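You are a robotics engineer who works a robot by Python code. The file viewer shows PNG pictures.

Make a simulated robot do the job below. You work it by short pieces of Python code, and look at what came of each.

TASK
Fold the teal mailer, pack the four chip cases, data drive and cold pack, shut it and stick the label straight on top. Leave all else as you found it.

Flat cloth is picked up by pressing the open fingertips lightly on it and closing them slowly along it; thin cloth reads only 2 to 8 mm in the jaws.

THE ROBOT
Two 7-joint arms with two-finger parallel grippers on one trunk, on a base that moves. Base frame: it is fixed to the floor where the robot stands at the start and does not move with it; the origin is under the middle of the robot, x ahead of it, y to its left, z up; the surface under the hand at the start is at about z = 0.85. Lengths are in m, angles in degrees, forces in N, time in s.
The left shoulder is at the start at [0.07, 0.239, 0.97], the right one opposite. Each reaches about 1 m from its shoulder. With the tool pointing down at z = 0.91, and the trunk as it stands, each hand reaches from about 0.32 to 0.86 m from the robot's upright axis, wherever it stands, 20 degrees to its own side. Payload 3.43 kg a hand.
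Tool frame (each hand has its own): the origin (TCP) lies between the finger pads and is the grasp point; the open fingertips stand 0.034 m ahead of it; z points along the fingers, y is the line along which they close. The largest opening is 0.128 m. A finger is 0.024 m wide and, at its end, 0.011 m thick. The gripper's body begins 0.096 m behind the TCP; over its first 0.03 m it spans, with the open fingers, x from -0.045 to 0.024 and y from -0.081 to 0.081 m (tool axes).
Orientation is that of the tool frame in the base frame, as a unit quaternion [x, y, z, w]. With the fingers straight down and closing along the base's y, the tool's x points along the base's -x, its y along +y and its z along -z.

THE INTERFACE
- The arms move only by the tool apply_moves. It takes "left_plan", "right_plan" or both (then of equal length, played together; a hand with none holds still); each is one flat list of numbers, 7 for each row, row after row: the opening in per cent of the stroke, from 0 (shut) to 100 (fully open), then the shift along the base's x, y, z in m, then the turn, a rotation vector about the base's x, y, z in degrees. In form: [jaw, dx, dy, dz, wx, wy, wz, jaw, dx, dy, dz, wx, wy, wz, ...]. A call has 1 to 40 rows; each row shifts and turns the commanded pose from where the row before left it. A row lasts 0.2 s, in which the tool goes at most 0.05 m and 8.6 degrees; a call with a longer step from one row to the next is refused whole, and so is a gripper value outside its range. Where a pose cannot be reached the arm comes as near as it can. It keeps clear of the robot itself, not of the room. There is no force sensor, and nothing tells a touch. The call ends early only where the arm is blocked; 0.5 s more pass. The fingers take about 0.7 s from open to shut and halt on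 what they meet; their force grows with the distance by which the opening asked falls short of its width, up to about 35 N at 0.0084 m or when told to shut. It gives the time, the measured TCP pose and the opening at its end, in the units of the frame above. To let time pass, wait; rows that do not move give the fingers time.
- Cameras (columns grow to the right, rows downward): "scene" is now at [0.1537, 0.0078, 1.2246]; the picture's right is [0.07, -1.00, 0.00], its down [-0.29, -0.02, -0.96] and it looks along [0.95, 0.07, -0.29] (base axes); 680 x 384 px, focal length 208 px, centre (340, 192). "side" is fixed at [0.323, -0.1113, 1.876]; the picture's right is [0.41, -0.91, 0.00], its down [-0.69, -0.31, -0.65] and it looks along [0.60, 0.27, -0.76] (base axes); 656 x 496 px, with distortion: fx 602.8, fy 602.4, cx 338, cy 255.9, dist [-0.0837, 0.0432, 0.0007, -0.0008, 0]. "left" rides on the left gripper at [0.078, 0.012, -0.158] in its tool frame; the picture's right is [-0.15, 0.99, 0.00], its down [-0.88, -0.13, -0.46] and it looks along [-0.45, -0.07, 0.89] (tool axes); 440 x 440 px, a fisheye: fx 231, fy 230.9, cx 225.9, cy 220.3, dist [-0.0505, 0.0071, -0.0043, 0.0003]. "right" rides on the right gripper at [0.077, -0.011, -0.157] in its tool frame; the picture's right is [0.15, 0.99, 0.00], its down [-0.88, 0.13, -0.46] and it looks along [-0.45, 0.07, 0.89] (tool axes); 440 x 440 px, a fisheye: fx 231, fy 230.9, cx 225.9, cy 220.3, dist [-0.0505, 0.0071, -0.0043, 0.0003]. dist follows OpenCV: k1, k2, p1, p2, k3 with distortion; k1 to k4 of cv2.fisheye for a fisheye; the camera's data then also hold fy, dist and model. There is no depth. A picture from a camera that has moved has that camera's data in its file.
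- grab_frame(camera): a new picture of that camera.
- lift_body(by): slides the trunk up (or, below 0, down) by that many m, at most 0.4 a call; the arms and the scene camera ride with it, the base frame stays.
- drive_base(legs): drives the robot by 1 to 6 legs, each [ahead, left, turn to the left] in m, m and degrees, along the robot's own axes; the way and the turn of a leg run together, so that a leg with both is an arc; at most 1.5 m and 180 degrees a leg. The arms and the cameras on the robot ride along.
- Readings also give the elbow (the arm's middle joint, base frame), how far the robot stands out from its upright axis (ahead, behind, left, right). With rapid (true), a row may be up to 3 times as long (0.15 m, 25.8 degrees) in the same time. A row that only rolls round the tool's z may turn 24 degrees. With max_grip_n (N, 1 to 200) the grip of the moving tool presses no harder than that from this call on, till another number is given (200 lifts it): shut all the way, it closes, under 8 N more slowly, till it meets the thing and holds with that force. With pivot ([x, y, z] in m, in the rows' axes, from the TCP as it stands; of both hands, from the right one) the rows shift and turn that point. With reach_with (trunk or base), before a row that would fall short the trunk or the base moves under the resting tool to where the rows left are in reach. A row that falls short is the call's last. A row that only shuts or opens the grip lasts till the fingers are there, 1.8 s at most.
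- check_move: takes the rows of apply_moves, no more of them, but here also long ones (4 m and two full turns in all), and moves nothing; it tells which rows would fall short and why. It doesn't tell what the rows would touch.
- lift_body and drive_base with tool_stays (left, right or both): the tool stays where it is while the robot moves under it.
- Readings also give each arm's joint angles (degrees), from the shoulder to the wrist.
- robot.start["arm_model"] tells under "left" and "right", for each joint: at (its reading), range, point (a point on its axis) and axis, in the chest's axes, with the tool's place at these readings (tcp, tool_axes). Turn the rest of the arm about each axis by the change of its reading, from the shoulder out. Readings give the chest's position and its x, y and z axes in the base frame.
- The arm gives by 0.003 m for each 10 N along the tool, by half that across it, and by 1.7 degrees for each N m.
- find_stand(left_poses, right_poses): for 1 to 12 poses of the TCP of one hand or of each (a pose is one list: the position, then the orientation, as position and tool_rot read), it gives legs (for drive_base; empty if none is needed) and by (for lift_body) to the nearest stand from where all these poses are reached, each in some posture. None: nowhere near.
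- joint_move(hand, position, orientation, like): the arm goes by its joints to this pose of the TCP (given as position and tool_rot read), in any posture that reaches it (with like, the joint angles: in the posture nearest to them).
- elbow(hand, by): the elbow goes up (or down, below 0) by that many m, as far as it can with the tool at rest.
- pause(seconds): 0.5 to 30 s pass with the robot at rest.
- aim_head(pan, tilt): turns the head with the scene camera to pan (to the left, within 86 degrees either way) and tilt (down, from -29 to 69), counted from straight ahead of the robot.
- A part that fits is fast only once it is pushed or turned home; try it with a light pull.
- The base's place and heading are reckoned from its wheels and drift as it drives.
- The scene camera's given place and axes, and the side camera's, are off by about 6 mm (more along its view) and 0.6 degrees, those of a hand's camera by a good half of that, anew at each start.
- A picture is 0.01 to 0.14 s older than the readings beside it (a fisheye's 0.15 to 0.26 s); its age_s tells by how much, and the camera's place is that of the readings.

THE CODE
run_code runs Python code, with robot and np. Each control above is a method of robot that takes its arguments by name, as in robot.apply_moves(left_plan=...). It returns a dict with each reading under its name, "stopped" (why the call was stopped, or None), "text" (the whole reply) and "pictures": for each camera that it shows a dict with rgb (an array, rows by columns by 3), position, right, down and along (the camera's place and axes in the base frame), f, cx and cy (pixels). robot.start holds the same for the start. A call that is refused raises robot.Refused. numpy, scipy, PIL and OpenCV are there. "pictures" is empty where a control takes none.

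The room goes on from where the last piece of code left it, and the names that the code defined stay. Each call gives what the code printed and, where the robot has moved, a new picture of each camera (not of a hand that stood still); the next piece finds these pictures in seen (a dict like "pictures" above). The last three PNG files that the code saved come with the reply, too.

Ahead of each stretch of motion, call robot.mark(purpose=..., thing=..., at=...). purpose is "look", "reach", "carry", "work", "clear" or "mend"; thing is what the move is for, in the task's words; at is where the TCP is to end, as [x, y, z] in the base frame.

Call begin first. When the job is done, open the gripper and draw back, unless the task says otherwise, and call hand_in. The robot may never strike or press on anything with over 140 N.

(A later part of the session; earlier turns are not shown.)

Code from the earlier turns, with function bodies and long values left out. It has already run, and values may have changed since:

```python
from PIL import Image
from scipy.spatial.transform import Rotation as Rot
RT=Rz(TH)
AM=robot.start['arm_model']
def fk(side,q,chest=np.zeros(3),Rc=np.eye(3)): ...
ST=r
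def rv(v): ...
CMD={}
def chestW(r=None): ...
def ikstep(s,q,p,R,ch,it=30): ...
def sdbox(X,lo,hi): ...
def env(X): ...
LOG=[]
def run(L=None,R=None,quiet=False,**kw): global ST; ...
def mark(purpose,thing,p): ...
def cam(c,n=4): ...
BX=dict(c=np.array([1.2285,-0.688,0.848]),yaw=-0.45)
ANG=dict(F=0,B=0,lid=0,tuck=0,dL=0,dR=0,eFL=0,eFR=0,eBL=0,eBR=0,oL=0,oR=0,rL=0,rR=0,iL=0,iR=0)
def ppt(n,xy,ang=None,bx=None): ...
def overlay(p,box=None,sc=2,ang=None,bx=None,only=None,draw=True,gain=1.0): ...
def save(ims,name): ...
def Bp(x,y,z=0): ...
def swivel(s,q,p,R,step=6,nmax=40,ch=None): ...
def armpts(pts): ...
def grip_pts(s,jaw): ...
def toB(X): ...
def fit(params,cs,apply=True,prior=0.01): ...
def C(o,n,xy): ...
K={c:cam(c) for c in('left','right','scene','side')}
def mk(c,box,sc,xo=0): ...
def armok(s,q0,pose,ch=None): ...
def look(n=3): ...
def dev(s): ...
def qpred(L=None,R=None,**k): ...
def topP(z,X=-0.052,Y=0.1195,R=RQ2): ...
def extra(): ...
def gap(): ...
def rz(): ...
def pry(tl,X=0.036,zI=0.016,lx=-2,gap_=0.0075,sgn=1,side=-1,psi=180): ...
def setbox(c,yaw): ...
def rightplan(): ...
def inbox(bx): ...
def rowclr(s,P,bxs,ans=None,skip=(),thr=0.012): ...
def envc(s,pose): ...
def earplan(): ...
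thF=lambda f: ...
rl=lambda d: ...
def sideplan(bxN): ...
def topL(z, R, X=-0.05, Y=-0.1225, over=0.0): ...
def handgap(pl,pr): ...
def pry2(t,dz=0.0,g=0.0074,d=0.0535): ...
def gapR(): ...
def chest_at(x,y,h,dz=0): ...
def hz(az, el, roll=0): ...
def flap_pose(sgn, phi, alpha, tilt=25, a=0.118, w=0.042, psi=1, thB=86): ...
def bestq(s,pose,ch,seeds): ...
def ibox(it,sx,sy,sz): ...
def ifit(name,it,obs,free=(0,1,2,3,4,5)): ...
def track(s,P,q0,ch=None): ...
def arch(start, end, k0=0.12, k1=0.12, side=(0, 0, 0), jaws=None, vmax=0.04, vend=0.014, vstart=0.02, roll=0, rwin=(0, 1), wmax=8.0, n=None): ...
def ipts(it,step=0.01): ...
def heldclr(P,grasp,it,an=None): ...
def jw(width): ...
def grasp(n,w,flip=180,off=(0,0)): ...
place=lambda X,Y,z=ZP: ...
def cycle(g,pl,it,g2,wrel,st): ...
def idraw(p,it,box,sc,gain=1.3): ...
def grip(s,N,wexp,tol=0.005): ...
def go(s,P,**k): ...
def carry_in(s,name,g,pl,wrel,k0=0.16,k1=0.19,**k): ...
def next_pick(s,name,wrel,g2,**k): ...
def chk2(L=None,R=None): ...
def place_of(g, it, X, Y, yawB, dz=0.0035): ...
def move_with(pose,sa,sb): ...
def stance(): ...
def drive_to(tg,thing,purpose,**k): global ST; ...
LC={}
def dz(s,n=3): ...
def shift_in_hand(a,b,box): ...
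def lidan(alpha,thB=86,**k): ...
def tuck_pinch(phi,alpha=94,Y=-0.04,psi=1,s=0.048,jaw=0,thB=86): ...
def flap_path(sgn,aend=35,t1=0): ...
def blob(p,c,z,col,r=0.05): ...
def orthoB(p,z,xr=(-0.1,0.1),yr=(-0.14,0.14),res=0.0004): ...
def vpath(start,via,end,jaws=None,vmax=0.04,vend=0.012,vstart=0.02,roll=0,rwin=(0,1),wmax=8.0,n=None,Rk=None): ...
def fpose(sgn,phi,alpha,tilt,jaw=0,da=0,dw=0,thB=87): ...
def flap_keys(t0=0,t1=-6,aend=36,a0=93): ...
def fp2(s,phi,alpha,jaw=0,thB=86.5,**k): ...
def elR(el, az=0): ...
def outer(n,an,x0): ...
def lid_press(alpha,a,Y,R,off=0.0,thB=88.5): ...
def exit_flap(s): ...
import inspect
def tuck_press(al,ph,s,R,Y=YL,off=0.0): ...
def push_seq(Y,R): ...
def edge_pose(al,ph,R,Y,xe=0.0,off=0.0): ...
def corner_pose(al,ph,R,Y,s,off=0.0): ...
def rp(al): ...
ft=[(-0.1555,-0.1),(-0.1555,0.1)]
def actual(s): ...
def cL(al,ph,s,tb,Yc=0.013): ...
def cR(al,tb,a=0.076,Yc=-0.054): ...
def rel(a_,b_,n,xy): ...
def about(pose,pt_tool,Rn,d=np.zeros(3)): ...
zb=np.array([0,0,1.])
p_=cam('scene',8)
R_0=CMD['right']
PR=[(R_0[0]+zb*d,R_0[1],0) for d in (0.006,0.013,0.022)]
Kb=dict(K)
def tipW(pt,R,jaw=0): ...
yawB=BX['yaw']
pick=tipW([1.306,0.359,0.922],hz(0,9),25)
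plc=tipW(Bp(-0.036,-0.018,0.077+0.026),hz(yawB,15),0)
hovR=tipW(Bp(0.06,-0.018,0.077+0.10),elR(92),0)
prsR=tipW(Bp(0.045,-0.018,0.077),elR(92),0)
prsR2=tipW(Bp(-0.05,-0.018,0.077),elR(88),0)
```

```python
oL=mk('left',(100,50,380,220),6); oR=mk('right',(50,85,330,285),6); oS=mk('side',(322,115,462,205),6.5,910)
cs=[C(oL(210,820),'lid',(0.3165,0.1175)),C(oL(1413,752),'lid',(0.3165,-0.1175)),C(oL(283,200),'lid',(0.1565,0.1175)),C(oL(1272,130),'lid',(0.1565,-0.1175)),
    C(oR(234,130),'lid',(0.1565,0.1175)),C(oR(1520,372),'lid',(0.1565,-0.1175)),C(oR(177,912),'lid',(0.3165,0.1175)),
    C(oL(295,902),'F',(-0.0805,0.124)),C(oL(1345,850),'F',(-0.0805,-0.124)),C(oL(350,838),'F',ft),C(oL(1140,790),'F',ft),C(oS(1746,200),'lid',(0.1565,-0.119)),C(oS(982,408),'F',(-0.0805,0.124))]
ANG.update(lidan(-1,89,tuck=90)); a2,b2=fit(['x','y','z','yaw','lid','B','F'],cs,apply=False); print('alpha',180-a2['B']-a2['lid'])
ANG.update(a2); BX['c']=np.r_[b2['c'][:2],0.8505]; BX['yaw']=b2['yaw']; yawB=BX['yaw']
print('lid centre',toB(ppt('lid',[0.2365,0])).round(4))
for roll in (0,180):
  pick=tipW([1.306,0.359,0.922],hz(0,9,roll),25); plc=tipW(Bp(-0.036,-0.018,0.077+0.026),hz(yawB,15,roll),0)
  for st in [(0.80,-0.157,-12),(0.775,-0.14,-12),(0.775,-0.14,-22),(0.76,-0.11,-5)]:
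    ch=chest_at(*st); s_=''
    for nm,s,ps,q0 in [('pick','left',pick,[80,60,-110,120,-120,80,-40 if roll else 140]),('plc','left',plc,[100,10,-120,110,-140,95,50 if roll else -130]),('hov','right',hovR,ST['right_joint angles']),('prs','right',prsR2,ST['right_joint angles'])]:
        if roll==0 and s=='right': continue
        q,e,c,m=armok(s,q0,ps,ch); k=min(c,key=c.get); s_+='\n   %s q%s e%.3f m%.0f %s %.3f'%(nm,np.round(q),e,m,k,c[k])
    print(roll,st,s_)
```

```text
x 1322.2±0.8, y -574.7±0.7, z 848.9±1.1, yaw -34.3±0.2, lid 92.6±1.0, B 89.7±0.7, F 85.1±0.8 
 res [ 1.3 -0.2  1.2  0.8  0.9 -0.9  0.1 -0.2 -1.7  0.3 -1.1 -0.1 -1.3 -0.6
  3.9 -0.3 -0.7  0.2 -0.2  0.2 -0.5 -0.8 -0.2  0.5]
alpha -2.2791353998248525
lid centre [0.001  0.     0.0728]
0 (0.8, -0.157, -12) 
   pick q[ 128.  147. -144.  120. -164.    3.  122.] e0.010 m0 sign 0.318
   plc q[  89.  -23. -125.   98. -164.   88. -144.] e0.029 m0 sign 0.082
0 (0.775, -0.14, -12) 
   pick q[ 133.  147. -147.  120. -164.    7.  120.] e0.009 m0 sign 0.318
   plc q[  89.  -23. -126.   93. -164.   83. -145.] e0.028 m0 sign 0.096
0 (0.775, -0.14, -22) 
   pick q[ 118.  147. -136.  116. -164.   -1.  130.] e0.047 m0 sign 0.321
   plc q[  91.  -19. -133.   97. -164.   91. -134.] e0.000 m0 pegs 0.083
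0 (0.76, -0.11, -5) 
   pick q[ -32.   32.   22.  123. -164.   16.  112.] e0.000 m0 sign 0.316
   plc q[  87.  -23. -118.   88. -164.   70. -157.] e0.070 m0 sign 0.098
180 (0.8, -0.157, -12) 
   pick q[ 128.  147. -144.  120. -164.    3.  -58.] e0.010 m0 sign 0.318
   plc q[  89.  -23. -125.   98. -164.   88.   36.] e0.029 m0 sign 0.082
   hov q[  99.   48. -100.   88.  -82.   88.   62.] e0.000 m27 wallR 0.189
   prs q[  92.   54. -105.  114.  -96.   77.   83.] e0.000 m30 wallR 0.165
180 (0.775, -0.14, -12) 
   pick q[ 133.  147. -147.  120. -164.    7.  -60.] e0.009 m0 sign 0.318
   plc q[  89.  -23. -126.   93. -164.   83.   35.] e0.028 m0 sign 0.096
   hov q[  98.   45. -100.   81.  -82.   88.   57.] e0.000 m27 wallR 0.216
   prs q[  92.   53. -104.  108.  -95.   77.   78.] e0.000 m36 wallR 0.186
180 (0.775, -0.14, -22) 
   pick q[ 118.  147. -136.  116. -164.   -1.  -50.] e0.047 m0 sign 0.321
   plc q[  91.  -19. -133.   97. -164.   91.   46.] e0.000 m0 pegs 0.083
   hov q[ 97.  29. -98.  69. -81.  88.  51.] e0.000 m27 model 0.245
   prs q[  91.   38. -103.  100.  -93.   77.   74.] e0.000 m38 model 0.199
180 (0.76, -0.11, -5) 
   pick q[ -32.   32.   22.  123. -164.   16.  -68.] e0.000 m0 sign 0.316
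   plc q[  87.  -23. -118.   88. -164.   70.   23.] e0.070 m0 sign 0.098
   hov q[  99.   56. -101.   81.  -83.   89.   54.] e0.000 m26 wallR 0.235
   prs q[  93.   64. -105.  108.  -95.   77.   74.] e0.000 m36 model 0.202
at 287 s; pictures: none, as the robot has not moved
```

```python
print(AM['left']['range'])
def family(s,pose,ch,seeds):
    rng=np.array(AM[s]['range']); out=[]
    for q0 in seeds:
        q,e,_=ikstep(s,np.array(q0,float),pose[0],pose[1],ch,100)
        if e>1e-3: continue
        if any(np.abs(q-o[0]).max()<12 for o in out): continue
        for q_,el,k,c in swivel(s,q,pose[0],pose[1],ch=ch):
            out.append((q_,el,k,c,np.minimum(q_-rng[:,0],rng[:,1]-q_).min()))
    return out
seedsL=[[100,10,-120,110,-140,95,50],[60,20,-80,110,-120,60,20],[20,30,-30,120,-120,30,-30],[0,30,0,110,0,-20,90],[40,40,-60,110,40,-50,100],[80,60,-110,120,-120,80,-40]]
ch=chest_at(*stance())
for nm,ps in [('plc',tipW(Bp(-0.036,-0.018,0.077+0.026),hz(yawB,15,180),0))]:
    for o in family('left',ps,ch,seedsL)[::2]: print(nm,np.round(o[0]),o[1].round(2),o[2],round(o[3],3),round(o[4]))
```

```text
[[-66.0, 170.0], [-23.0, 147.0], [-147.0, 147.0], [2.0, 144.0], [-164.0, 164.0], [-115.0, 115.0], [-172.0, 172.0]]
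plc [  90.   -1. -134.  115. -162.  110.   52.] [ 1.31 -0.33  1.25] pegs 0.083 2
plc [  94.   -5. -139.  115. -157.  107.   59.] [ 1.28 -0.35  1.27] pegs 0.083 7
plc [  97.  -10. -144.  115. -152.  104.   66.] [ 1.26 -0.37  1.3 ] pegs 0.082 3
plc [  45.   15.  -83.  115.  -30. -103.  171.] [ 1.28 -0.17  0.97] sign -0.044 1
plc [ 39.  14. -76. 115. -34. -99. 164.] [ 1.26 -0.15  0.95] sign -0.055 8
plc [ 33.  12. -70. 115. -38. -95. 159.] [ 1.23 -0.14  0.92] sign -0.068 13
plc [ 28.   9. -63. 115. -41. -90. 153.] [ 1.19 -0.13  0.9 ] sign -0.049 19
plc [ 22.   6. -57. 115. -44. -85. 147.] [ 1.16 -0.13  0.88] sign -0.027 25
plc [ 17.   3. -51. 115. -47. -80. 142.] [ 1.12 -0.13  0.87] sign 0.001 26
plc [ 13.  -2. -45. 115. -49. -74. 136.] [ 1.07 -0.13  0.86] sign 0.038 21
plc [  8.  -6. -40. 115. -50. -68. 131.] [ 1.03 -0.13  0.86] sign 0.078 17
plc [  4. -12. -34. 115. -51. -61. 125.] [ 0.98 -0.14  0.86] pegs 0.082 11
plc [  1. -17. -29. 115. -52. -55. 119.] [ 0.94 -0.15  0.87] pegs 0.078 6
plc [ -2. -23. -25. 115. -51. -49. 113.] [ 0.9  -0.17  0.88] pegs 0.074 0
at 287 s; pictures: none, as the robot has not moved
```

```python
import time
def bestq(s,pose,ch,q0,iters=70):
    # posture with the best joint margins (soft), limits not clamped
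    rng=np.array(AM[s]['range']); q=np.array(q0,float); p,R=pose[:2]
    for i in range(iters):
        t,Rt,pts,ax=fk(s,q,*ch); e=np.r_[p-t,Rot.from_matrix(R@Rt.T).as_rotvec()*0.3]
        J=np.vstack([np.cross(ax,t-pts).T,ax.T*0.3]); Ji=J.T@np.linalg.inv(J@J.T+1e-4*np.eye(6)); dq=np.degrees(Ji@e)
        lo=np.exp(np.clip((rng[:,0]-q)/8,-20,3)); hi=np.exp(np.clip((q-rng[:,1])/8,-20,3)); g=(lo-hi)/(lo.sum()+hi.sum())
        if i<iters-6: dq=dq+(np.eye(7)-Ji@J)@g*10*(1-i/iters)
        q=q+dq*min(1,15/np.abs(dq).max())
    t,Rt,pts,ax=fk(s,q,*ch); m=np.minimum(q-rng[:,0],rng[:,1]-q).min()
    if np.linalg.norm(p-t)>2e-3: m=-99
    return q,m,pts
def lab_pose(pt,az,tilt,skew,jaw=0):
    # label axis azimuth az, label tilted down by tilt; tool skewed about the label's normal
    R=hz(az,tilt,180); n=-R[:,1] if R[2,1]<0 else R[:,1]; return tipW(pt,rv(n*skew)@R,jaw)
t0=time.time()
qP=[94,-5,-139,115,-157,107,59]
for skew in (0,-25):
  for tilt in (15,25):
    ps=lab_pose(Bp(-0.036,-0.018,0.077+0.095*np.sin(np.radians(tilt))),yawB,tilt,skew)
    for st in [(0.80,-0.157,-42),(0.80,-0.157,-25),(0.76,-0.12,-42),(0.72,-0.10,-42),(0.72,-0.10,-25),(0.70,-0.05,-20)]:
        s_=''
        for dz_ in (0,-0.1,-0.2):
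            q,m,pts=bestq('left',ps,chest_at(*st,dz=dz_),qP); s_+=' | %4.0f %s'%(m,np.round(q).astype(int))
        print(skew,tilt,st,s_)
print(time.time()-t0)
```

```text
0 15 (0.8, -0.157, -42)  |    6 [  95   -7 -141  115 -156  106   61] |   11 [ 108   -5 -135  123 -147  104   60] |   16 [ 121   -2 -129  127 -139   99   56]
0 15 (0.8, -0.157, -25)  |    3 [  93  -19 -136  104 -161   97   51] |    8 [ 103  -15 -126  112 -155   97   46] |   12 [ 113  -11 -117  116 -147   95   41]
0 15 (0.76, -0.12, -42)  |    6 [  95   -4 -140  107 -158   98   56] |   12 [ 106   -1 -134  115 -152   98   52] |   20 [ 117    2 -127  119 -144   95   46]
0 15 (0.72, -0.1, -42)  |    4 [  95   -2 -140  102 -160   92   54] |    9 [ 105    2 -134  110 -155   91   48] |   16 [ 115    6 -127  114 -148   90   41]
0 15 (0.72, -0.1, -25)  |    2 [  93  -18 -136   88 -162   81   46] |    8 [ 102  -14 -128   96 -156   82   41] |   13 [ 111  -10 -119  100 -150   81   33]
0 15 (0.7, -0.05, -20)  |   -1 [  87  -24 -132   70 -163   70   37] |    3 [  96  -20 -123   79 -158   73   30] |    6 [ 104  -17 -114   83 -153   74   22]
0 25 (0.8, -0.157, -42)  |   14 [  98   -1 -133  118 -150   98   54] |   19 [ 111    1 -127  124 -141   96   51] |   18 [ 123    5 -121  126 -131   91   45]
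0 25 (0.8, -0.157, -25)  |   10 [  95  -13 -126  107 -154   90   42] |   13 [ 104  -10 -117  112 -147   91   36] |   16 [ 114   -7 -109  114 -137   89   31]
0 25 (0.76, -0.12, -42)  |   12 [  98    2 -132  110 -152   91   48] |   20 [ 108    5 -125  116 -144   91   42] |   27 [ 118    8 -119  117 -135   88   36]
0 25 (0.72, -0.1, -42)  |   10 [  98    4 -132  104 -154   85   44] |   17 [ 106    8 -125  110 -147   85   37] |   26 [ 115   11 -118  112 -138   84   29]
0 25 (0.72, -0.1, -25)  |    9 [  94  -12 -126   90 -155   75   34] |   15 [ 102   -8 -117   96 -148   78   27] |   18 [ 109   -5 -109   97 -140   78   19]
0 25 (0.7, -0.05, -20)  |    4 [  87  -19 -120   72 -156   67   22] |    7 [  95  -16 -111   78 -150   71   14] |    8 [ 102  -15 -103   80 -143   73    7]
-25 15 (0.8, -0.157, -42)  |  -18 [ 102   -8 -162  122 -182   95   79] |  -16 [ 114   -1 -153  132 -180   90   71] |   -9 [ 119   16 -134  137 -173   83   50]
-25 15 (0.8, -0.157, -25)  |  -19 [ 105  -24 -158  111 -183   82   80] |  -17 [ 115  -14 -145  120 -181   77   70] |   -9 [ 114    3 -124  124 -173   71   44]
-25 15 (0.76, -0.12, -42)  |  -20 [ 103   -5 -161  115 -184   85   78] |  -18 [ 113    4 -151  123 -182   80   67] |  -10 [ 115   20 -131  128 -174   74   44]
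-25 15 (0.72, -0.1, -42)  |  -23 [ 103   -3 -162  108 -187   78   78] |  -20 [ 112    9 -149  117 -184   73   63] |  -11 [ 112   24 -127  121 -175   67   37]
-25 15 (0.72, -0.1, -25)  |  -23 [ 103  -20 -158   95 -187   66   80] |  -20 [ 107   -5 -138  103 -184   60   58] |   -9 [ 104    7 -116  107 -173   57   30]
-25 15 (0.7, -0.05, -20)  |  -23 [  99  -25 -155   79 -187   53   77] |  -19 [ 101  -10 -130   87 -183   49   49] |   -7 [ 100   -2 -111   91 -171   47   23]
-25 25 (0.8, -0.157, -42)  |  -17 [ 105    5 -150  126 -181   81   67] |   -8 [ 108   20 -130  133 -172   78   45] |    6 [ 114   26 -117  135 -158   75   33]
-25 25 (0.8, -0.157, -25)  |  -17 [ 102   -6 -139  114 -181   68   59] |   -7 [ 102    6 -120  120 -171   67   36] |    7 [ 106   11 -107  122 -157   66   24]
-25 25 (0.76, -0.12, -42)  |  -18 [ 103   11 -145  118 -182   71   60] |   -7 [ 104   23 -125  124 -171   69   38] |    7 [ 109   28 -113  126 -157   68   25]
-25 25 (0.72, -0.1, -42)  |  -19 [ 100   16 -139  111 -183   63   53] |   -7 [ 100   27 -120  117 -171   62   31] |    7 [ 106   30 -110  119 -157   62   18]
-25 25 (0.72, -0.1, -25)  |  -17 [  92    3 -125   97 -181   51   39] |   -3 [  94    9 -110  103 -167   52   20] |   10 [ 101   11 -103  105 -154   53   11]
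-25 25 (0.7, -0.05, -20)  |  -12 [  86   -5 -117   81 -176   41   27] |    1 [  91   -2 -107   87 -163   44   12] |   14 [ 100   -1 -102   89 -150   44    5]
2.775831699371338
at 287 s; pictures: none, as the robot has not moved
```

```python
for skew in (0,15):
    ps=lab_pose([1.306,0.359,0.922],0,9,skew); ps2=lab_pose(Bp(-0.036,-0.018,0.077+0.095*np.sin(np.radians(15))),yawB,15,skew)
    for st in [(0.80,-0.157,-20),(0.80,-0.157,0),(0.74,-0.11,-20),(0.74,-0.11,-5),(0.70,-0.08,-10),(0.66,-0.05,0),(0.70,0.05,10),(0.62,0.1,0),(0.62,0.2,0),(0.6,0.0,20)]:
        s_=''
        for dz_ in (0,-0.1,-0.2):
            ch=chest_at(*st,dz=dz_)
            q,m,pts=bestq('left',ps,ch,[80,60,-110,120,-120,80,-40]); q2,m2,_=bestq('left',ps2,ch,qP); s_+=' | %4.0f (%3.0f) %s'%(m,m2,np.round(q).astype(int))
        print(skew,st,s_)
```

```text
0 (0.8, -0.157, -20)  |  -92 (  1) [  72  107 -150  120 -256   73   63] |   -7 (  5) [ 115  154 -126  131 -156    8  -56] |   -3 (  9) [ 105  150 -111  138 -152   14  -46]
0 (0.8, -0.157, 0)  |  -83 (-11) [  61   87 -123  120 -247   59   52] |  -20 ( -8) [ 135  127 -151  131 -184   20  -28] |    6 ( -5) [ 138  126 -136  138 -150   32  -52]
0 (0.74, -0.11, -20)  |  -81 (  1) [  63   97 -137  122 -245   76   57] |   -4 (  5) [ 128  151 -131  134 -160   22  -57] |    3 (  9) [ 121  143 -117  141 -153   32  -49]
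0 (0.74, -0.11, -5)  |  -75 ( -9) [  58   84 -117  121 -239   64   47] |  -63 ( -6) [  88   97 -131  132 -227   50   33] |    4 ( -3) [ 146  126 -143  140 -159   41  -45]
0 (0.7, -0.08, -10)  |  -71 ( -7) [  58   84 -118  121 -235   67   46] |  -59 ( -3) [  84   96 -127  132 -223   55   32] |   -1 (  0) [ 146  126 -143  140 -165   45  -41]
0 (0.66, -0.05, 0)  |  -61 (-20) [  48   69  -92  115 -225   56   30] |  -46 (-15) [  51   76  -83  126 -210   53   17] |  -27 (-13) [  63   80  -81  133 -191   53    5]
0 (0.7, 0.05, 10)  |  -54 (-99) [  51   50  -95  120 -218   66   14] |  -40 (-99) [  51   54  -82  131 -204   67   -1] |  -24 (-99) [  61   55  -76  139 -188   72   -9]
0 (0.62, 0.1, 0)  |  -48 (-99) [  65   49 -111  116 -212   76   25] |  -38 (-99) [  66   54  -98  127 -202   75   11] |  -24 (-99) [  73   57  -90  134 -188   77    2]
0 (0.62, 0.2, 0)  |  -30 (-99) [  86   22 -142  114 -194   97   47] |  -27 (-99) [  91   30 -131  125 -191   95   34] |  -18 (-99) [  99   35 -122  132 -182   93   25]
0 (0.6, 0.0, 20)  |  -28 (-99) [  28   24  -42   96 -192   29  -43] |  -19 (-99) [  37   29  -46  106 -183   42  -42] |  -11 (-99) [  52   34  -54  112 -175   52  -36]
15 (0.8, -0.157, -20)  |  -71 ( -2) [  52   94 -136  127 -235   96   56] |  -32 ( -0) [ 120  155 -133  140 -196   31  -23] |   -6 (  1) [ 123  153 -115  148 -164   43  -45]
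15 (0.8, -0.157, 0)  |  -66 (-15) [  57   80 -119  126 -230   79   38] |  -56 (-14) [  69   91 -117  138 -220   71   27] |  -32 (-13) [ 110  104 -132  146 -196   60    2]
15 (0.74, -0.11, -20)  |  -63 ( -2) [  56   89 -130  128 -227   95   48] |  -59 (  0) [  80  109 -134  141 -223   77   30] |   -7 (  2) [ 138  145 -127  150 -171   58  -45]
15 (0.74, -0.11, -5)  |  -59 (-15) [  60   76 -120  126 -223   85   36] |  -50 (-12) [  66   86 -112  138 -214   78   24] |  -33 (-11) [  86   95 -112  146 -197   73   10]
15 (0.7, -0.08, -10)  |  -55 (-13) [  64   75 -123  125 -219   89   37] |  -47 (-10) [  67   86 -112  137 -211   83   24] |  -32 ( -9) [  84   94 -110  145 -196   78   11]
15 (0.66, -0.05, 0)  |  -46 (-99) [  72   58 -123  118 -210   86   33] |  -39 (-29) [  72   66 -108  129 -203   82   18] |  -25 (-26) [  79   70  -98  136 -189   82    7]
15 (0.7, 0.05, 10)  |  -25 (-99) [  88   19 -151  120 -189  107   54] |  -23 (-99) [  96   27 -141  131 -187  105   42] |  -16 (-99) [ 104   34 -130  138 -180  102   30]
15 (0.62, 0.1, 0)  |  -13 (-99) [  92   17 -154  114 -177  103   62] |  -12 (-99) [ 102   25 -147  125 -176  103   52] |   -8 (-99) [ 110   33 -137  132 -172  101   38]
15 (0.62, 0.2, 0)  |   -3 (-99) [  90    5 -149  110 -167  106   62] |    1 (-99) [ 101    9 -144  120 -163  107   57] |    7 (-99) [ 112   14 -137  127 -157  105   50]
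15 (0.6, 0.0, 20)  |  -28 (-99) [  86   16 -138   96 -192   79   45] |  -25 (-99) [  90   24 -125  107 -189   77   30] |  -16 (-99) [  96   29 -116  113 -180   76   20]
at 287 s; pictures: none, as the robot has not moved
```

```python
def lab_pose(pt,az,tilt,jaw=0): return tipW(pt,hz(az,tilt,0),jaw)
pick=lab_pose([1.306,0.359,0.922],0,9,25); plc=lab_pose(Bp(-0.036,-0.018,0.077+0.095*np.sin(np.radians(15))),yawB,15)
for st in [(0.801,-0.157,-42.1),(0.801,-0.157,-28),(0.79,-0.15,-15),(0.76,-0.125,-20)]:
    ch=chest_at(*st); print(st)
    for nm,ps,seeds in [('pick',pick,[[40,70,-100,120,-60,-70,50],[-20,40,-10,120,0,-20,-40]]),('plc',plc,[[85,0,-125,112,10,-105,40]])]:
        F_=family('left',ps,ch,seeds)
        for o in F_[::max(1,len(F_)//7)]: print('   ',nm,np.round(o[0]),o[1].round(2),o[2],round(o[3],3),round(o[4]))
```

```text
(0.801, -0.157, -42.1)
    pick [  10.   17.  143.  111. -112.  112.   20.] [1.14 0.05 0.87] sign 0.057 3
    pick [  -1.    5.  130.  111. -102.   93.   26.] [1.03 0.04 0.85] sign 0.147 17
    pick [-14.  -3. 115. 111. -93.  74.  28.] [0.93 0.06 0.86] sign 0.249 20
    pick [-28.  -8. 100. 111. -83.  56.  27.] [0.84 0.1  0.89] sign 0.316 15
    pick [-42.  -8.  85. 111. -72.  38.  22.] [0.78 0.15 0.95] sign 0.316 15
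    pick [-54.  -6.  72. 111. -55.  26.  10.] [0.75 0.19 1.01] sign 0.316 12
    pick [-61.  -3.  65. 111. -34.  19.  -7.] [0.74 0.23 1.05] sign 0.316 5
    pick [-65.  -1.  60. 111. -12.  17. -27.] [0.74 0.25 1.08] sign 0.316 1
    plc [ -2. -23. -25. 115. -51. -49. -67.] [ 0.9  -0.16  0.88] pegs 0.074 0
    plc [  8.  -6. -40. 115. -50. -68. -49.] [ 1.03 -0.13  0.86] sign 0.078 17
    plc [ 23.   6. -57. 115. -44. -85. -32.] [ 1.16 -0.13  0.88] sign -0.027 29
    plc [ 39.  13. -76. 115. -34. -99. -15.] [ 1.26 -0.15  0.95] sign -0.054 16
    plc [  56.   15.  -96.  115.  -20. -109.    4.] [ 1.32 -0.2   1.03] sign -0.054 6
    plc [  72.   11. -114.  115.   -4. -113.   24.] [ 1.34 -0.25  1.13] sign -0.026 2
    plc [  86.    2. -130.  115.   13. -111.   46.] [ 1.32 -0.31  1.22] sign 0.065 4
    plc [  98.  -11. -145.  115.   28. -104.   67.] [ 1.25 -0.37  1.3 ] pegs 0.082 2
(0.801, -0.157, -28)
    pick [ -63.   96.  -49.  118.  -64. -111.   79.] [1.2  0.39 1.26] sign 0.316 3
    pick [ -14.   95.  -93.  118.  -67. -106.   77.] [1.17 0.4  1.27] sign 0.316 9
    pick [  34.   97. -137.  118.  -70. -100.   74.] [1.14 0.42 1.28] sign 0.316 10
    pick [  -1.   -1.  105.  118. -103.   82.   29.] [0.96 0.05 0.84] sign 0.213 22
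    pick [-36.  -0.  73. 118. -87.  39.  33.] [0.77 0.16 0.92] sign 0.316 23
    pick [-57.  11.  53. 118. -50.  10.   7.] [0.72 0.28 1.03] sign 0.316 9
    pick [-62.  14.  49. 118.  -3.   7. -38.] [0.72 0.3  1.06] sign 0.316 4
    plc [  1. -23. -38. 106. -50. -50. -63.] [ 0.91 -0.15  0.88] pegs 0.077 0
    plc [ 12. -11. -50. 106. -48. -65. -47.] [ 1.02 -0.12  0.87] pegs 0.082 12
    plc [ 26.  -3. -65. 106. -41. -79. -33.] [ 1.12 -0.11  0.89] sign 0.012 20
    plc [ 40.   2. -80. 106. -32. -90. -18.] [ 1.21 -0.12  0.95] sign -0.034 25
    plc [ 55.   2. -95. 106. -21. -98.  -2.] [ 1.27 -0.15  1.02] sign -0.056 17
    plc [  68.   -1. -110.  106.   -8. -102.   16.] [ 1.3  -0.19  1.1 ] sign -0.053 13
    plc [  81.   -7. -123.  106.    6. -103.   34.] [ 1.3  -0.24  1.19] sign 0.009 12
    plc [  93.  -16. -136.  106.   19.  -99.   52.] [ 1.26 -0.29  1.27] pegs 0.082 7
(0.79, -0.15, -15)
    pick [  74.  102. -146.  121.  -72.  -69.   59.] [0.95 0.49 1.26] sign 0.316 1
    pick [ 16.  96. -97. 121. -69. -80.  63.] [1.02 0.48 1.28] sign 0.316 23
    pick [-42.  98. -46. 121. -67. -88.  66.] [1.07 0.47 1.28] sign 0.316 23
    pick [  -9.   -2.   74.  121.   74.  -64. -145.] [0.86 0.1  0.85] sign 0.316 21
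    pick [ -45.   21.   43.  121.   73.  -13. -122.] [0.71 0.3  0.97] sign 0.316 21
    pick [-51.  28.  38. 121.  22.  -4. -66.] [0.71 0.34 1.02] sign 0.316 15
    pick [-53.  30.  36. 121. -32.  -4. -11.] [0.71 0.36 1.03] sign 0.316 13
    pick [-64.  44.  29. 121. -77. -22.  42.] [0.74 0.43 1.12] sign 0.316 2
    plc [  9. -22. -52.  95. -47. -53. -54.] [ 0.95 -0.13  0.89] pegs 0.082 1
    plc [ 20. -15. -63.  95. -42. -64. -41.] [ 1.03 -0.11  0.89] pegs 0.082 8
    plc [ 32. -11. -74.  95. -36. -74. -29.] [ 1.1  -0.1   0.92] sign 0.046 12
    plc [ 44.  -9. -86.  95. -28. -82. -16.] [ 1.17 -0.1   0.97] sign 0.016 14
    plc [ 55.  -9. -98.  95. -19. -87.  -3.] [ 1.22 -0.12  1.03] sign 0.002 14
    plc [  67.  -12. -109.   95.   -9.  -91.   11.] [ 1.25 -0.15  1.1 ] sign 0.004 11
    plc [  78.  -17. -120.   95.    2.  -92.   26.] [ 1.25 -0.18  1.17] sign 0.023 6
(0.76, -0.125, -20)
    pick [  68.  100. -144.  122.  -69.  -75.   59.] [0.99 0.5  1.27] sign 0.316 3
    pick [ 15.  96. -98. 122. -66. -84.  63.] [1.04 0.48 1.28] sign 0.316 22
    pick [-39.  97. -50. 122. -63. -91.  66.] [1.08 0.47 1.28] sign 0.316 22
    pick [   3.   -5.   87.  122.   68.  -76. -149.] [0.93 0.07 0.84] sign 0.253 18
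    pick [ -33.    8.   54.  122.   73.  -30. -130.] [0.73 0.23 0.91] sign 0.316 22
    pick [-49.  22.  41. 122.  37.  -8. -83.] [0.7  0.34 1.  ] sign 0.316 17
    pick [-52.  26.  39. 122. -13.  -6. -32.] [0.71 0.37 1.02] sign 0.316 14
    pick [-58.  33.  34. 122. -61. -13.  20.] [0.72 0.41 1.06] sign 0.316 8
    plc [ 14. -22. -46.  92. -46. -53. -53.] [ 0.95 -0.13  0.9 ] pegs 0.082 1
    plc [ 23. -14. -58.  92. -42. -63. -40.] [ 1.03 -0.11  0.9 ] pegs 0.082 9
    plc [ 34.  -9. -70.  92. -35. -72. -28.] [ 1.1  -0.1   0.93] sign 0.055 14
    plc [ 46.  -6. -82.  92. -27. -80. -15.] [ 1.16 -0.1   0.98] sign 0.028 17
    plc [ 57.  -6. -95.  92. -18. -85.  -2.] [ 1.21 -0.11  1.04] sign 0.016 17
    plc [  68.   -8. -107.   92.   -8.  -88.   12.] [ 1.23 -0.14  1.1 ] sign 0.02 15
    plc [  79.  -13. -119.   92.    3.  -89.   26.] [ 1.24 -0.17  1.17] sign 0.039 10
    plc [  88.  -19. -130.   92.   13.  -87.   40.] [ 1.22 -0.21  1.24] pegs 0.082 4
at 287 s; pictures: none, as the robot has not moved
```

```python
def lab_pose(pt,az,tilt,jaw=0,skew=0):
    R=hz(az,tilt,180); n=-R[:,1] if R[2,1]<0 else R[:,1]; return tipW(pt,rv(n*skew)@R,jaw)
for skew in (0,8):
  pick=lab_pose([1.306,0.359,0.922],0,9,25,skew); plc=lab_pose(Bp(-0.036,-0.018,0.077+0.095*np.sin(np.radians(15))),yawB,15,0,skew)
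  for st in [(0.70,0.30,-10),(0.70,0.36,-10),(0.70,0.42,-10),(0.66,0.36,0),(0.66,0.42,0),(0.72,0.40,-22),(0.66,0.42,-22),(0.64,0.48,-15)]:
    s_=''
    for dz_ in (0,-0.1):
        q,m,pts=bestq('left',pick,chest_at(*st,dz=dz_),qP); s_+=' | %4.0f %s'%(m,np.round(q).astype(int))
    print('pick',skew,st,s_)
  for st in [(0.801,-0.157,-42),(0.76,-0.14,-42),(0.76,-0.10,-38),(0.74,-0.13,-35)]:
    s_=''
    for dz_ in (0,-0.1):
        q,m,pts=bestq('left',plc,chest_at(*st,dz=dz_),qP); s_+=' | %4.0f %s'%(m,np.round(q).astype(int))
    print('plc',skew,st,s_)
p0_=robot.start['pictures']
save([np.array(Image.fromarray(p0_['scene']['rgb']).resize((1700,960),Image.LANCZOS))],'a.png')
save([np.array(Image.fromarray(p0_['side']['rgb']).resize((1312,992),Image.LANCZOS))],'b.png')
```

```text
pick 0 (0.7, 0.3, -10)  |   -9 [  88    3 -156  125 -169  121   73] |   -6 [ 101    3 -152  137 -162  121   72]
pick 0 (0.7, 0.36, -10)  |   -4 [  88   -4 -151  120 -162  119   71] |   -2 [ 103   -5 -148  131 -153  117   74]
pick 0 (0.7, 0.42, -10)  |   -1 [  88   -9 -147  114 -158  116   68] |    1 [ 103  -11 -144  124 -147  114   72]
pick 0 (0.66, 0.36, 0)  |   -2 [  91  -10 -149  109 -166  106   64] |    4 [ 103   -8 -143  120 -160  105   62]
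pick 0 (0.66, 0.42, 0)  |    1 [  89  -15 -145  103 -163  104   60] |    7 [ 102  -13 -138  113 -157  104   58]
pick 0 (0.72, 0.4, -22)  |   -9 [  88   -4 -155  124 -148  124   85] |   -6 [ 104   -7 -153  136 -137  120   91]
pick 0 (0.66, 0.42, -22)  |   -3 [  88    4 -149  117 -159  118   71] |   -1 [ 102    4 -147  128 -150  116   72]
pick 0 (0.64, 0.48, -15)  |    3 [  88   -6 -144  103 -158  108   61] |    7 [ 101   -5 -140  113 -151  108   61]
plc 0 (0.801, -0.157, -42)  |    6 [  95   -7 -141  115 -156  106   61] |   11 [ 108   -5 -135  123 -147  104   60]
plc 0 (0.76, -0.14, -42)  |    5 [  95   -3 -141  111 -159  100   58] |   12 [ 107    0 -135  119 -152   99   54]
plc 0 (0.76, -0.1, -38)  |    6 [  94   -9 -138  101 -158   94   53] |   12 [ 105   -6 -131  108 -152   94   48]
plc 0 (0.74, -0.13, -35)  |    4 [  95   -9 -140  103 -160   92   54] |   10 [ 106   -5 -133  111 -154   92   49]
pick 8 (0.7, 0.3, -10)  |   -7 [  88    0 -152  122 -157  122   75] |   -4 [ 103   -3 -150  133 -146  119   79]
pick 8 (0.7, 0.36, -10)  |   -4 [  89   -7 -149  116 -150  119   74] |   -0 [ 104  -10 -147  127 -139  115   78]
pick 8 (0.7, 0.42, -10)  |   -1 [  88  -13 -146  109 -147  116   70] |    2 [ 104  -15 -142  119 -136  113   74]
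pick 8 (0.66, 0.36, 0)  |    3 [  88  -11 -144  105 -159  109   61] |    6 [ 102  -10 -139  116 -152  109   61]
pick 8 (0.66, 0.42, 0)  |    7 [  86  -16 -140   98 -157  108   56] |    7 [ 100  -15 -135  108 -149  108   56]
pick 8 (0.72, 0.4, -22)  |   -6 [  89   -8 -153  120 -135  121   89] |   -3 [ 105  -10 -150  131 -126  116   92]
pick 8 (0.66, 0.42, -22)  |   -3 [  89    0 -148  112 -147  118   73] |    0 [ 104   -1 -147  123 -137  115   76]
pick 8 (0.64, 0.48, -15)  |    4 [  87   -8 -141   98 -151  111   60] |    6 [ 101   -8 -139  108 -141  109   61]
plc 8 (0.801, -0.157, -42)  |    6 [  94  -10 -138  110 -147  109   61] |    9 [ 108  -10 -134  118 -137  106   61]
plc 8 (0.76, -0.14, -42)  |   10 [  93   -5 -137  106 -151  104   55] |   12 [ 106   -4 -133  114 -143  103   54]
plc 8 (0.76, -0.1, -38)  |   11 [  91  -11 -134   95 -153   99   48] |   15 [ 102   -8 -128  103 -146   99   45]
plc 8 (0.74, -0.13, -35)  |    9 [  92  -10 -135   98 -155   98   49] |   15 [ 103   -8 -129  106 -148   98   46]
at 287 s; pictures: a.png, b.png
```

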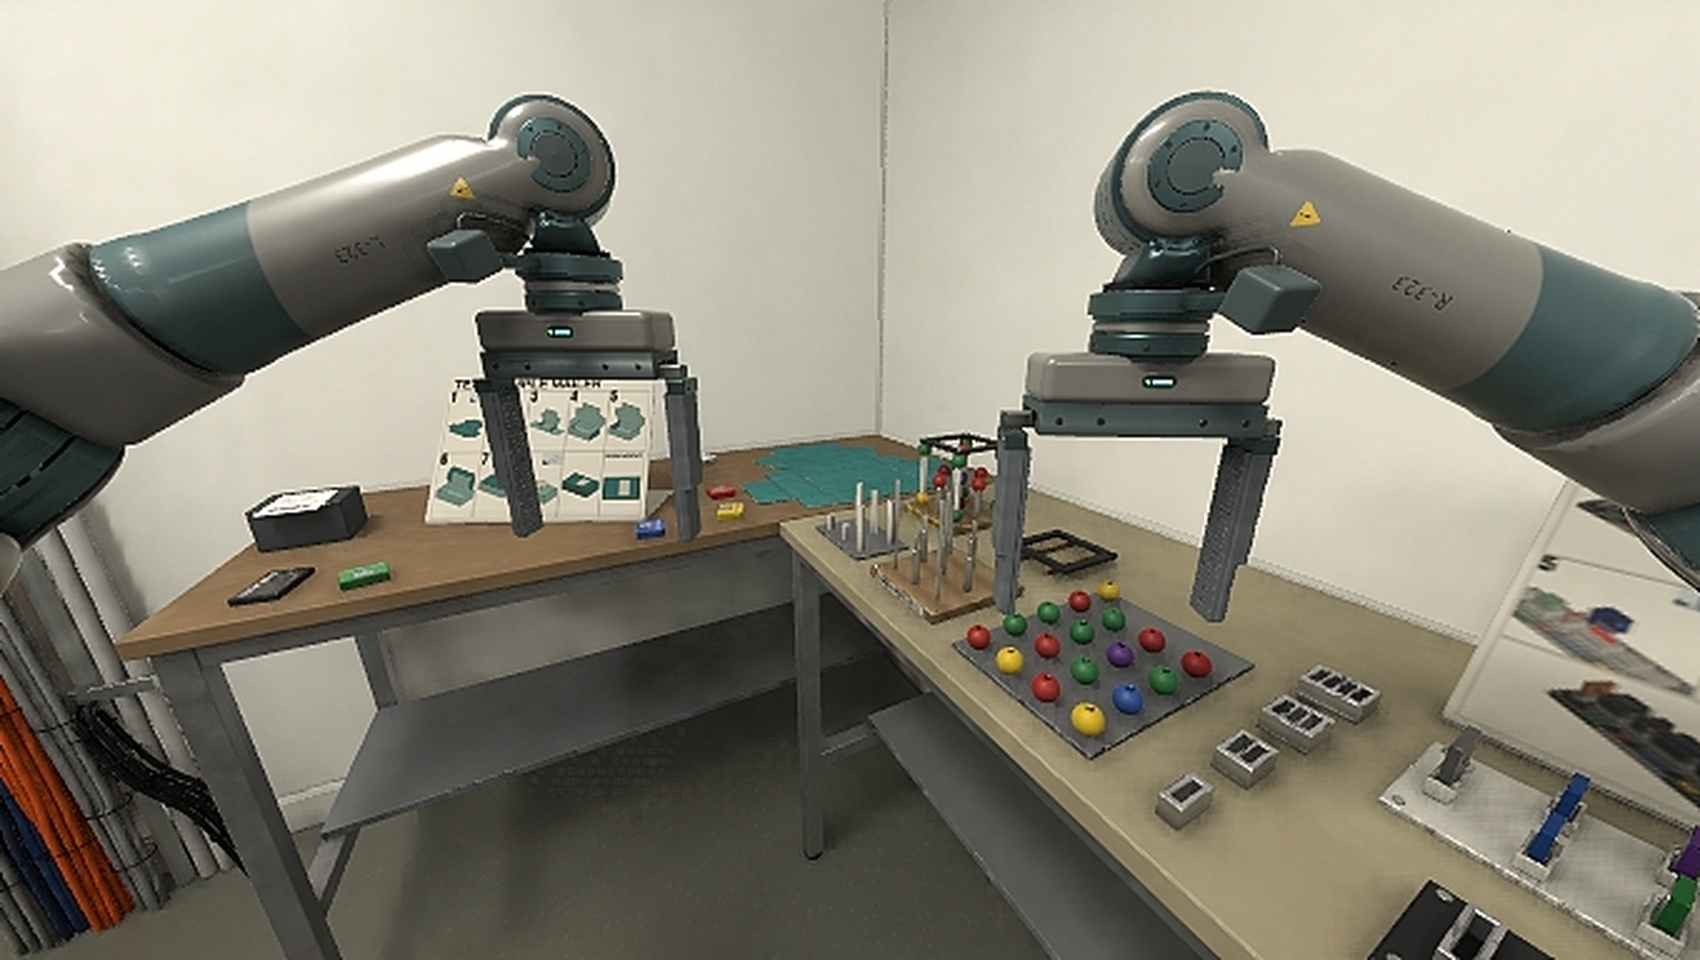

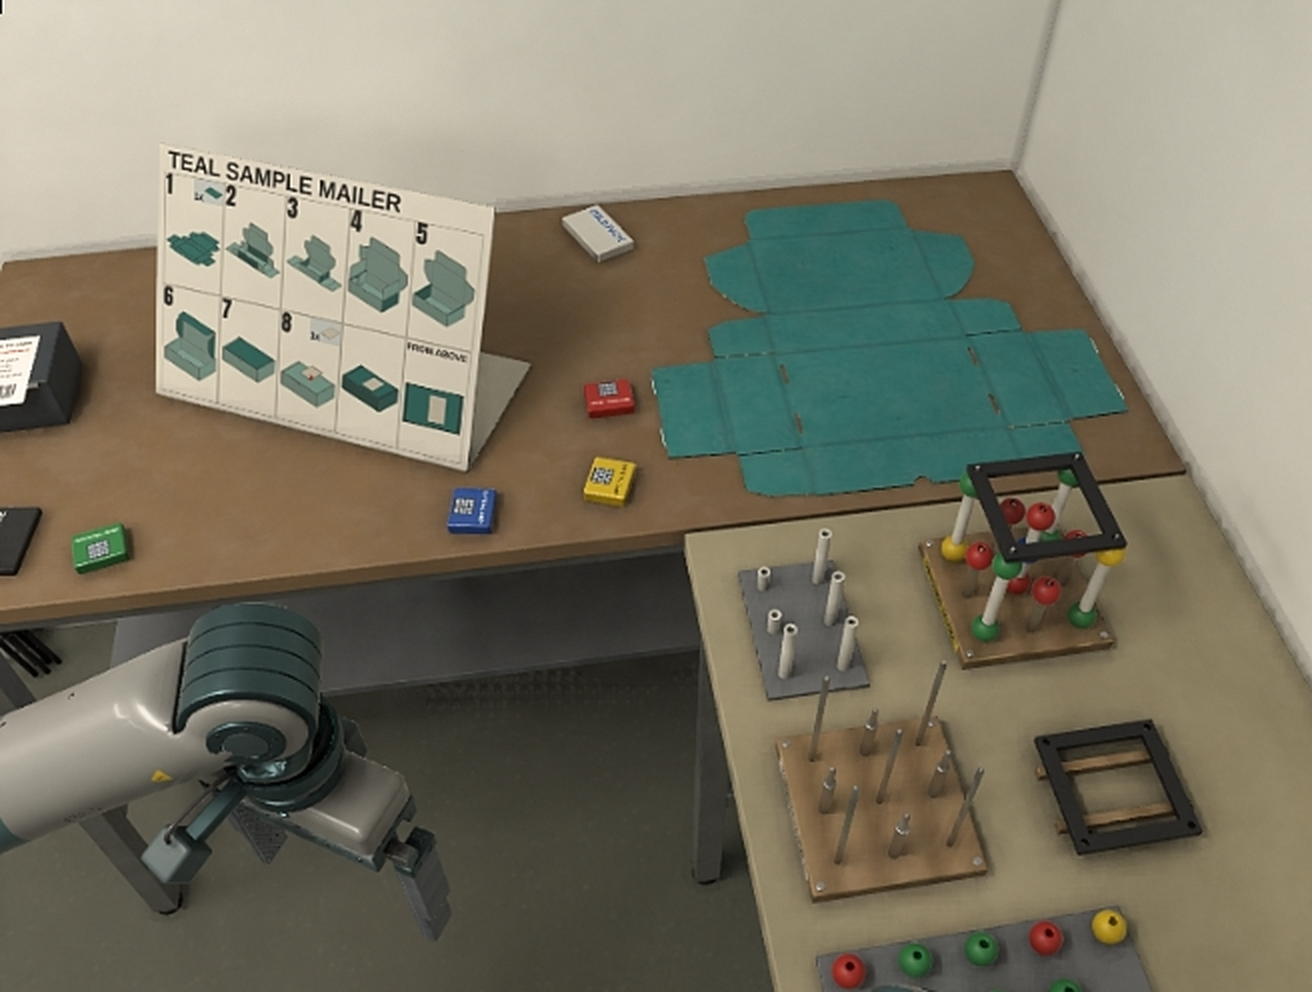

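```python
def lab_pose(pt,az,tilt,jaw=0): return tipW(pt,hz(az,tilt,0),jaw)
pick=lab_pose([1.306,0.359,0.922],0,9,25); plc=lab_pose(Bp(-0.036,-0.018,0.077+0.095*np.sin(np.radians(15))),yawB,15)
for st in [(0.72,-0.125,-22),(0.68,-0.125,-22),(0.68,-0.125,-12),(0.64,-0.125,-20)]:
    ch=chest_at(*st); print(st)
    for nm,ps,seeds in [('pick',pick,[[40,70,-100,120,-60,-70,50]]),('plc',plc,[[70,-5,-105,90,-8,-88,12]])]:
        F_=family('left',ps,ch,seeds)
        for o in F_[::max(1,len(F_)//7)]: print('   ',nm,np.round(o[0]),o[1].round(2),o[2],round(o[3],3),round(o[4]))
    for nm,ps in [('hov',hovR),('prs',prsR),('prs2',prsR2)]:
        q,e,c,m=armok('right',ST['right_joint angles'],ps,ch); k=min(c,key=c.get); print('    R',nm,np.round(q),round(e,3),round(m),k,round(c[k],3))
```

```text
(0.72, -0.125, -22)
    pick [  75.  102. -145.  119.  -66.  -70.   59.] [0.96 0.49 1.26] sign 0.316 2
    pick [  56.   98. -131.  119.  -65.  -75.   62.] [0.99 0.49 1.27] sign 0.316 16
    pick [  38.   97. -116.  119.  -64.  -78.   63.] [1.01 0.48 1.28] sign 0.316 25
    pick [  21.   96. -100.  119.  -63.  -81.   64.] [1.02 0.48 1.28] sign 0.316 25
    pick [  3.  96. -84. 119. -62. -83.  66.] [1.03 0.47 1.28] sign 0.316 25
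    pick [-15.  97. -68. 119. -61. -85.  67.] [1.04 0.46 1.29] sign 0.316 25
    pick [-33.  98. -53. 119. -60. -88.  68.] [1.06 0.46 1.29] sign 0.316 25
    pick [-51. 101. -38. 119. -59. -92.  71.] [1.09 0.44 1.29] sign 0.316 15
    plc [ 15. -22. -38.  91. -44. -49. -57.] [ 0.92 -0.14  0.9 ] pegs 0.081 1
    plc [ 24. -14. -50.  91. -40. -59. -44.] [ 0.99 -0.11  0.9 ] pegs 0.082 9
    plc [ 34.  -7. -63.  91. -34. -68. -31.] [ 1.07 -0.1   0.93] sign 0.079 16
    plc [ 44.  -3. -76.  91. -27. -75. -18.] [ 1.13 -0.09  0.97] sign 0.053 20
    plc [ 55.  -2. -89.  91. -19. -80.  -5.] [ 1.18 -0.1   1.03] sign 0.04 21
    plc [  66.   -3. -103.   91.  -10.  -84.    9.] [ 1.21 -0.12  1.09] sign 0.041 20
    plc [  77.   -7. -116.   91.   -0.  -85.   23.] [ 1.22 -0.15  1.16] sign 0.055 16
    plc [  87.  -13. -128.   91.   10.  -84.   37.] [ 1.21 -0.19  1.23] pegs 0.082 10
    plc [  95.  -21. -140.   91.   19.  -80.   51.] [ 1.17 -0.23  1.28] pegs 0.082 2
    R hov [ 95.  20. -98.  49. -81.  90.  40.] 0.0 25 model 0.237
    R prs [  88.   22. -100.   53.  -84.   82.   43.] 0.0 33 model 0.184
    R prs2 [  90.   33. -102.   87.  -91.   78.   66.] 0.0 37 model 0.195
(0.68, -0.125, -22)
    pick [  83.  101. -147.  116.  -63.  -64.   58.] [0.92 0.49 1.25] sign 0.316 0
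    pick [  64.   98. -133.  116.  -62.  -69.   61.] [0.95 0.48 1.27] sign 0.316 14
    pick [  46.   96. -117.  116.  -61.  -72.   62.] [0.97 0.48 1.27] sign 0.316 28
    pick [  29.   96. -101.  116.  -60.  -74.   64.] [0.98 0.48 1.28] sign 0.316 28
    pick [ 11.  96. -85. 116. -60. -76.  65.] [0.99 0.47 1.28] sign 0.316 28
    pick [ -7.  96. -69. 116. -59. -78.  66.] [1.   0.47 1.28] sign 0.316 28
    pick [-25.  97. -54. 116. -58. -80.  67.] [1.02 0.46 1.29] sign 0.316 28
    pick [-43. 100. -39. 116. -57. -84.  70.] [1.04 0.45 1.29] sign 0.316 23
    pick [-61. 105. -28. 116. -53. -91.  75.] [1.08 0.42 1.29] sign 0.316 5
    plc [ 19. -22. -35.  87. -40. -47. -59.] [ 0.91 -0.15  0.91] pegs 0.08 1
    plc [ 27. -13. -47.  87. -37. -55. -45.] [ 0.97 -0.12  0.91] pegs 0.082 10
    plc [ 36.  -6. -60.  87. -32. -63. -31.] [ 1.04 -0.1   0.94] pegs 0.082 17
    plc [ 46.  -2. -74.  87. -25. -70. -18.] [ 1.1  -0.09  0.98] sign 0.08 21
    plc [ 57.  -0. -88.  87. -18. -75.  -4.] [ 1.15 -0.09  1.04] sign 0.07 23
    plc [  68.   -1. -102.   87.   -9.  -78.    9.] [ 1.18 -0.11  1.1 ] sign 0.072 22
    plc [  78.   -5. -116.   87.   -0.  -79.   23.] [ 1.19 -0.14  1.17] pegs 0.082 18
    plc [  87.  -11. -129.   87.    9.  -78.   37.] [ 1.18 -0.18  1.23] pegs 0.082 12
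    plc [  96.  -19. -141.   87.   18.  -75.   51.] [ 1.14 -0.22  1.28] pegs 0.082 4
    R hov [ 93.   8. -98.  23. -81.  92.  27.] 0.0 21 model 0.244
    R prs [ 87.  12. -99.  34. -83.  84.  33.] 0.0 31 model 0.185
    R prs2 [  89.   28. -101.   77.  -90.   78.   61.] 0.0 37 model 0.191
(0.68, -0.125, -12)
    pick [-35.  43.  21. 115. -19. -16. -22.] [0.71 0.42 1.  ] sign 0.316 29
    pick [-39.  52.  16. 115. -44. -22.   9.] [0.73 0.46 1.05] sign 0.316 27
    pick [-46.  70.   5. 115. -58. -40.  36.] [0.8  0.51 1.15] sign 0.316 20
    pick [-37.  86. -18. 115. -59. -58.  50.] [0.88 0.51 1.22] sign 0.316 29
    pick [ -9.  88. -49. 115. -58. -60.  52.] [0.9  0.51 1.23] sign 0.316 29
    pick [ 21.  89. -79. 115. -58. -61.  53.] [0.9  0.51 1.23] sign 0.316 29
    pick [  50.   89. -109.  115.  -58.  -62.   53.] [0.9  0.51 1.24] sign 0.316 29
    pick [  79.   88. -139.  115.  -58.  -63.   54.] [0.91 0.51 1.24] sign 0.316 8
    plc [ 26. -22. -50.  79. -38. -48. -48.] [ 0.94 -0.12  0.93] pegs 0.082 1
    plc [ 33. -18. -59.  79. -34. -54. -37.] [ 0.99 -0.1   0.94] pegs 0.082 5
    plc [ 40. -14. -69.  79. -29. -60. -27.] [ 1.03 -0.09  0.97] pegs 0.082 9
    plc [ 48. -12. -79.  79. -24. -64. -17.] [ 1.07 -0.08  1.  ] pegs 0.082 11
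    plc [ 56. -11. -90.  79. -18. -68.  -6.] [ 1.11 -0.09  1.04] pegs 0.082 12
    plc [  64.  -12. -100.   79.  -11.  -70.    4.] [ 1.13 -0.1   1.09] pegs 0.082 11
    plc [  72.  -14. -110.   79.   -5.  -72.   14.] [ 1.14 -0.11  1.13] pegs 0.082 9
    plc [  80.  -17. -120.   79.    2.  -72.   25.] [ 1.15 -0.13  1.18] pegs 0.082 6
    plc [  87.  -22. -129.   79.    9.  -71.   35.] [ 1.13 -0.16  1.23] pegs 0.082 1
    R hov [ 96.  31. -99.  50. -81.  90.  41.] 0.0 25 model 0.237
    R prs [  88.   32. -100.   55.  -83.   81.   44.] 0.0 34 model 0.186
    R prs2 [  91.   43. -102.   88.  -91.   77.   67.] 0.0 38 model 0.197
(0.64, -0.125, -20)
    pick [  86.   96. -146.  112.  -59.  -61.   57.] [0.9  0.49 1.25] sign 0.316 1
    pick [  64.   94. -126.  112.  -58.  -64.   59.] [0.92 0.48 1.25] sign 0.316 21
    pick [  42.   93. -106.  112.  -58.  -65.   60.] [0.93 0.48 1.26] sign 0.316 32
    pick [ 21.  93. -85. 112. -57. -66.  61.] [0.93 0.48 1.26] sign 0.316 32
    pick [ -1.  93. -65. 112. -57. -68.  62.] [0.94 0.48 1.27] sign 0.316 32
    pick [-23.  94. -45. 112. -56. -70.  64.] [0.95 0.47 1.27] sign 0.316 32
    pick [-46.  98. -26. 112. -55. -74.  67.] [0.98 0.46 1.28] sign 0.316 20
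    pick [-65. 109. -18. 112. -50. -86.  76.] [1.05 0.42 1.3 ] sign 0.316 1
    plc [ 23. -23. -32.  81. -37. -43. -61.] [ 0.89 -0.15  0.92] pegs 0.079 0
    plc [ 30. -15. -45.  81. -34. -51. -46.] [ 0.95 -0.12  0.93] pegs 0.082 8
    plc [ 38.  -8. -58.  81. -30. -58. -32.] [ 1.01 -0.1   0.95] pegs 0.082 15
    plc [ 48.  -3. -73.  81. -24. -64. -18.] [ 1.07 -0.09  0.99] pegs 0.082 20
    plc [ 58.  -2. -87.  81. -16. -68.  -5.] [ 1.11 -0.09  1.05] pegs 0.082 21
    plc [  69.   -2. -102.   81.   -8.  -71.    9.] [ 1.14 -0.1   1.11] pegs 0.082 21
    plc [  79.   -6. -116.   81.   -0.  -72.   23.] [ 1.15 -0.13  1.17] pegs 0.082 17
    plc [  88.  -11. -130.   81.    8.  -71.   37.] [ 1.13 -0.17  1.23] pegs 0.082 12
    plc [  95.  -19. -143.   81.   17.  -68.   51.] [ 1.1  -0.21  1.28] pegs 0.082 4
    R hov [ 92.   1. -98.   5. -81.  92.  18.] 0.021 3 model 0.25
    R prs [ 85.   1. -98.   5. -82.  86.  18.] 0.012 3 model 0.202
    R prs2 [  89.   26. -100.   68.  -89.   78.   57.] 0.0 37 model 0.187
at 287 s; pictures: none, as the robot has not moved
```

```python
SL=(0.70,-0.125,-18); chL=chest_at(*SL); sa=stance()
def jpath(q0,q1,ch,n=30,jaw=0,verbose=True):
    T_=[]; best={}
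    for k in range(n+1):
        q=np.array(q0)+(np.array(q1)-np.array(q0))*k/n; t,Rt,pts,ax=fk('left',q,*ch); T_.append(t)
        g=np.vstack([v@Rt.T+t for v in grip_pts('left',jaw).values()]); ap,ar=armpts(pts)
        loc=(g-ch[0])@ch[1]
        for nm,v in [('sign',min(env(g)['sign'].min(),(env(ap)['sign']-ar).min())),('zmin',min(g[:,2].min(),(ap[:,2]-ar).min())),('chest',sdbox(loc,[-0.2,-0.2,-0.5],[0.15,0.2,0.12]).min())]:
            if nm not in best or v<best[nm][0]: best[nm]=(round(float(v),3),k)
    T_=np.array(T_); d=T_[-1]-T_[0]; u=np.clip((T_-T_[0])@d/(d@d),0,1); devi=np.linalg.norm(T_-T_[0]-u[:,None]*d,axis=1).max()
    return dict(best,dev=round(float(devi),3),sink=round(float(min(T_[0,2],T_[-1,2])-T_[:,2].min()),3),len=round(float(np.linalg.norm(np.diff(T_,axis=0),axis=1).sum()),2)),T_
qn=np.array(ST['left_joint angles'])
for nm,(tp,el,az) in dict(a=((-0.10,0.05,0.30),55,0),b=((-0.06,0.10,0.31),75,0),c=((-0.05,0.2,0.32),70,0),d=((-0.02,0.05,0.32),60,-20)).items():
    st_=tipW(Bp(*tp),elR(el,az)); P=arch(CMD['left'],st_,0.03,0.0); em,mm,cm,Q=track('left',P,qn); q0=Q[-1]
    print(nm,'start',np.round(q0),round(em,3),len(P),'after drive',move_with(st_,sa,SL)[0].round(3))
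    for endp,el2 in [((1.24,0.359,0.96),12),((1.22,0.359,1.05),20),((1.2,0.33,1.12),30)]:
        ps=tipW(endp,hz(0,el2,0)); F_=family('left',ps,chL,[[40,70,-100,120,-60,-70,50]])
        F_=[o for o in F_ if o[4]>12 and o[0][5]<0]
        if not F_: continue
        o=min(F_,key=lambda o:np.linalg.norm(o[0]-q0)); print('    ',endp,np.round(o[0]),jpath(q0,o[0],chL)[0])
```

```text
a start [ 123.   22. -107.  129. -102.   82.  115.] 0.0 6 after drive [ 1.238 -0.222  1.178]
     (1.24, 0.359, 0.96) [  69.  109. -134.  128.  -65.  -60.   52.] {'sign': (0.019, 19), 'zmin': (0.914, 28), 'chest': (0.239, 0), 'dev': 0.116, 'sink': 0.005, 'len': 0.72}
b start [ 121.   31. -106.  112.  -80.   80.   85.] 0.0 7 after drive [ 1.297 -0.182  1.193]
     (1.24, 0.359, 0.96) [  69.  109. -134.  128.  -65.  -60.   52.] {'sign': (-0.003, 6), 'zmin': (0.911, 27), 'chest': (0.302, 24), 'dev': 0.138, 'sink': 0.012, 'len': 0.69}
c start [ 127.   44. -112.  119.  -85.   78.   79.] 0.0 9 after drive [ 1.321 -0.085  1.202]
     (1.24, 0.359, 0.96) [  69.  109. -134.  128.  -65.  -60.   52.] {'sign': (-0.001, 15), 'zmin': (0.914, 28), 'chest': (0.297, 22), 'dev': 0.14, 'sink': 0.007, 'len': 0.63}
d start [ 123.   31. -110.  115.  -95.   66.   74.] 0.0 7 after drive [ 1.321 -0.232  1.2  ]
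     (1.24, 0.359, 0.96) [  69.  109. -134.  128.  -65.  -60.   52.] {'sign': (-0.003, 4), 'zmin': (0.914, 27), 'chest': (0.298, 23), 'dev': 0.114, 'sink': 0.005, 'len': 0.71}
at 287 s; pictures: none, as the robot has not moved
```

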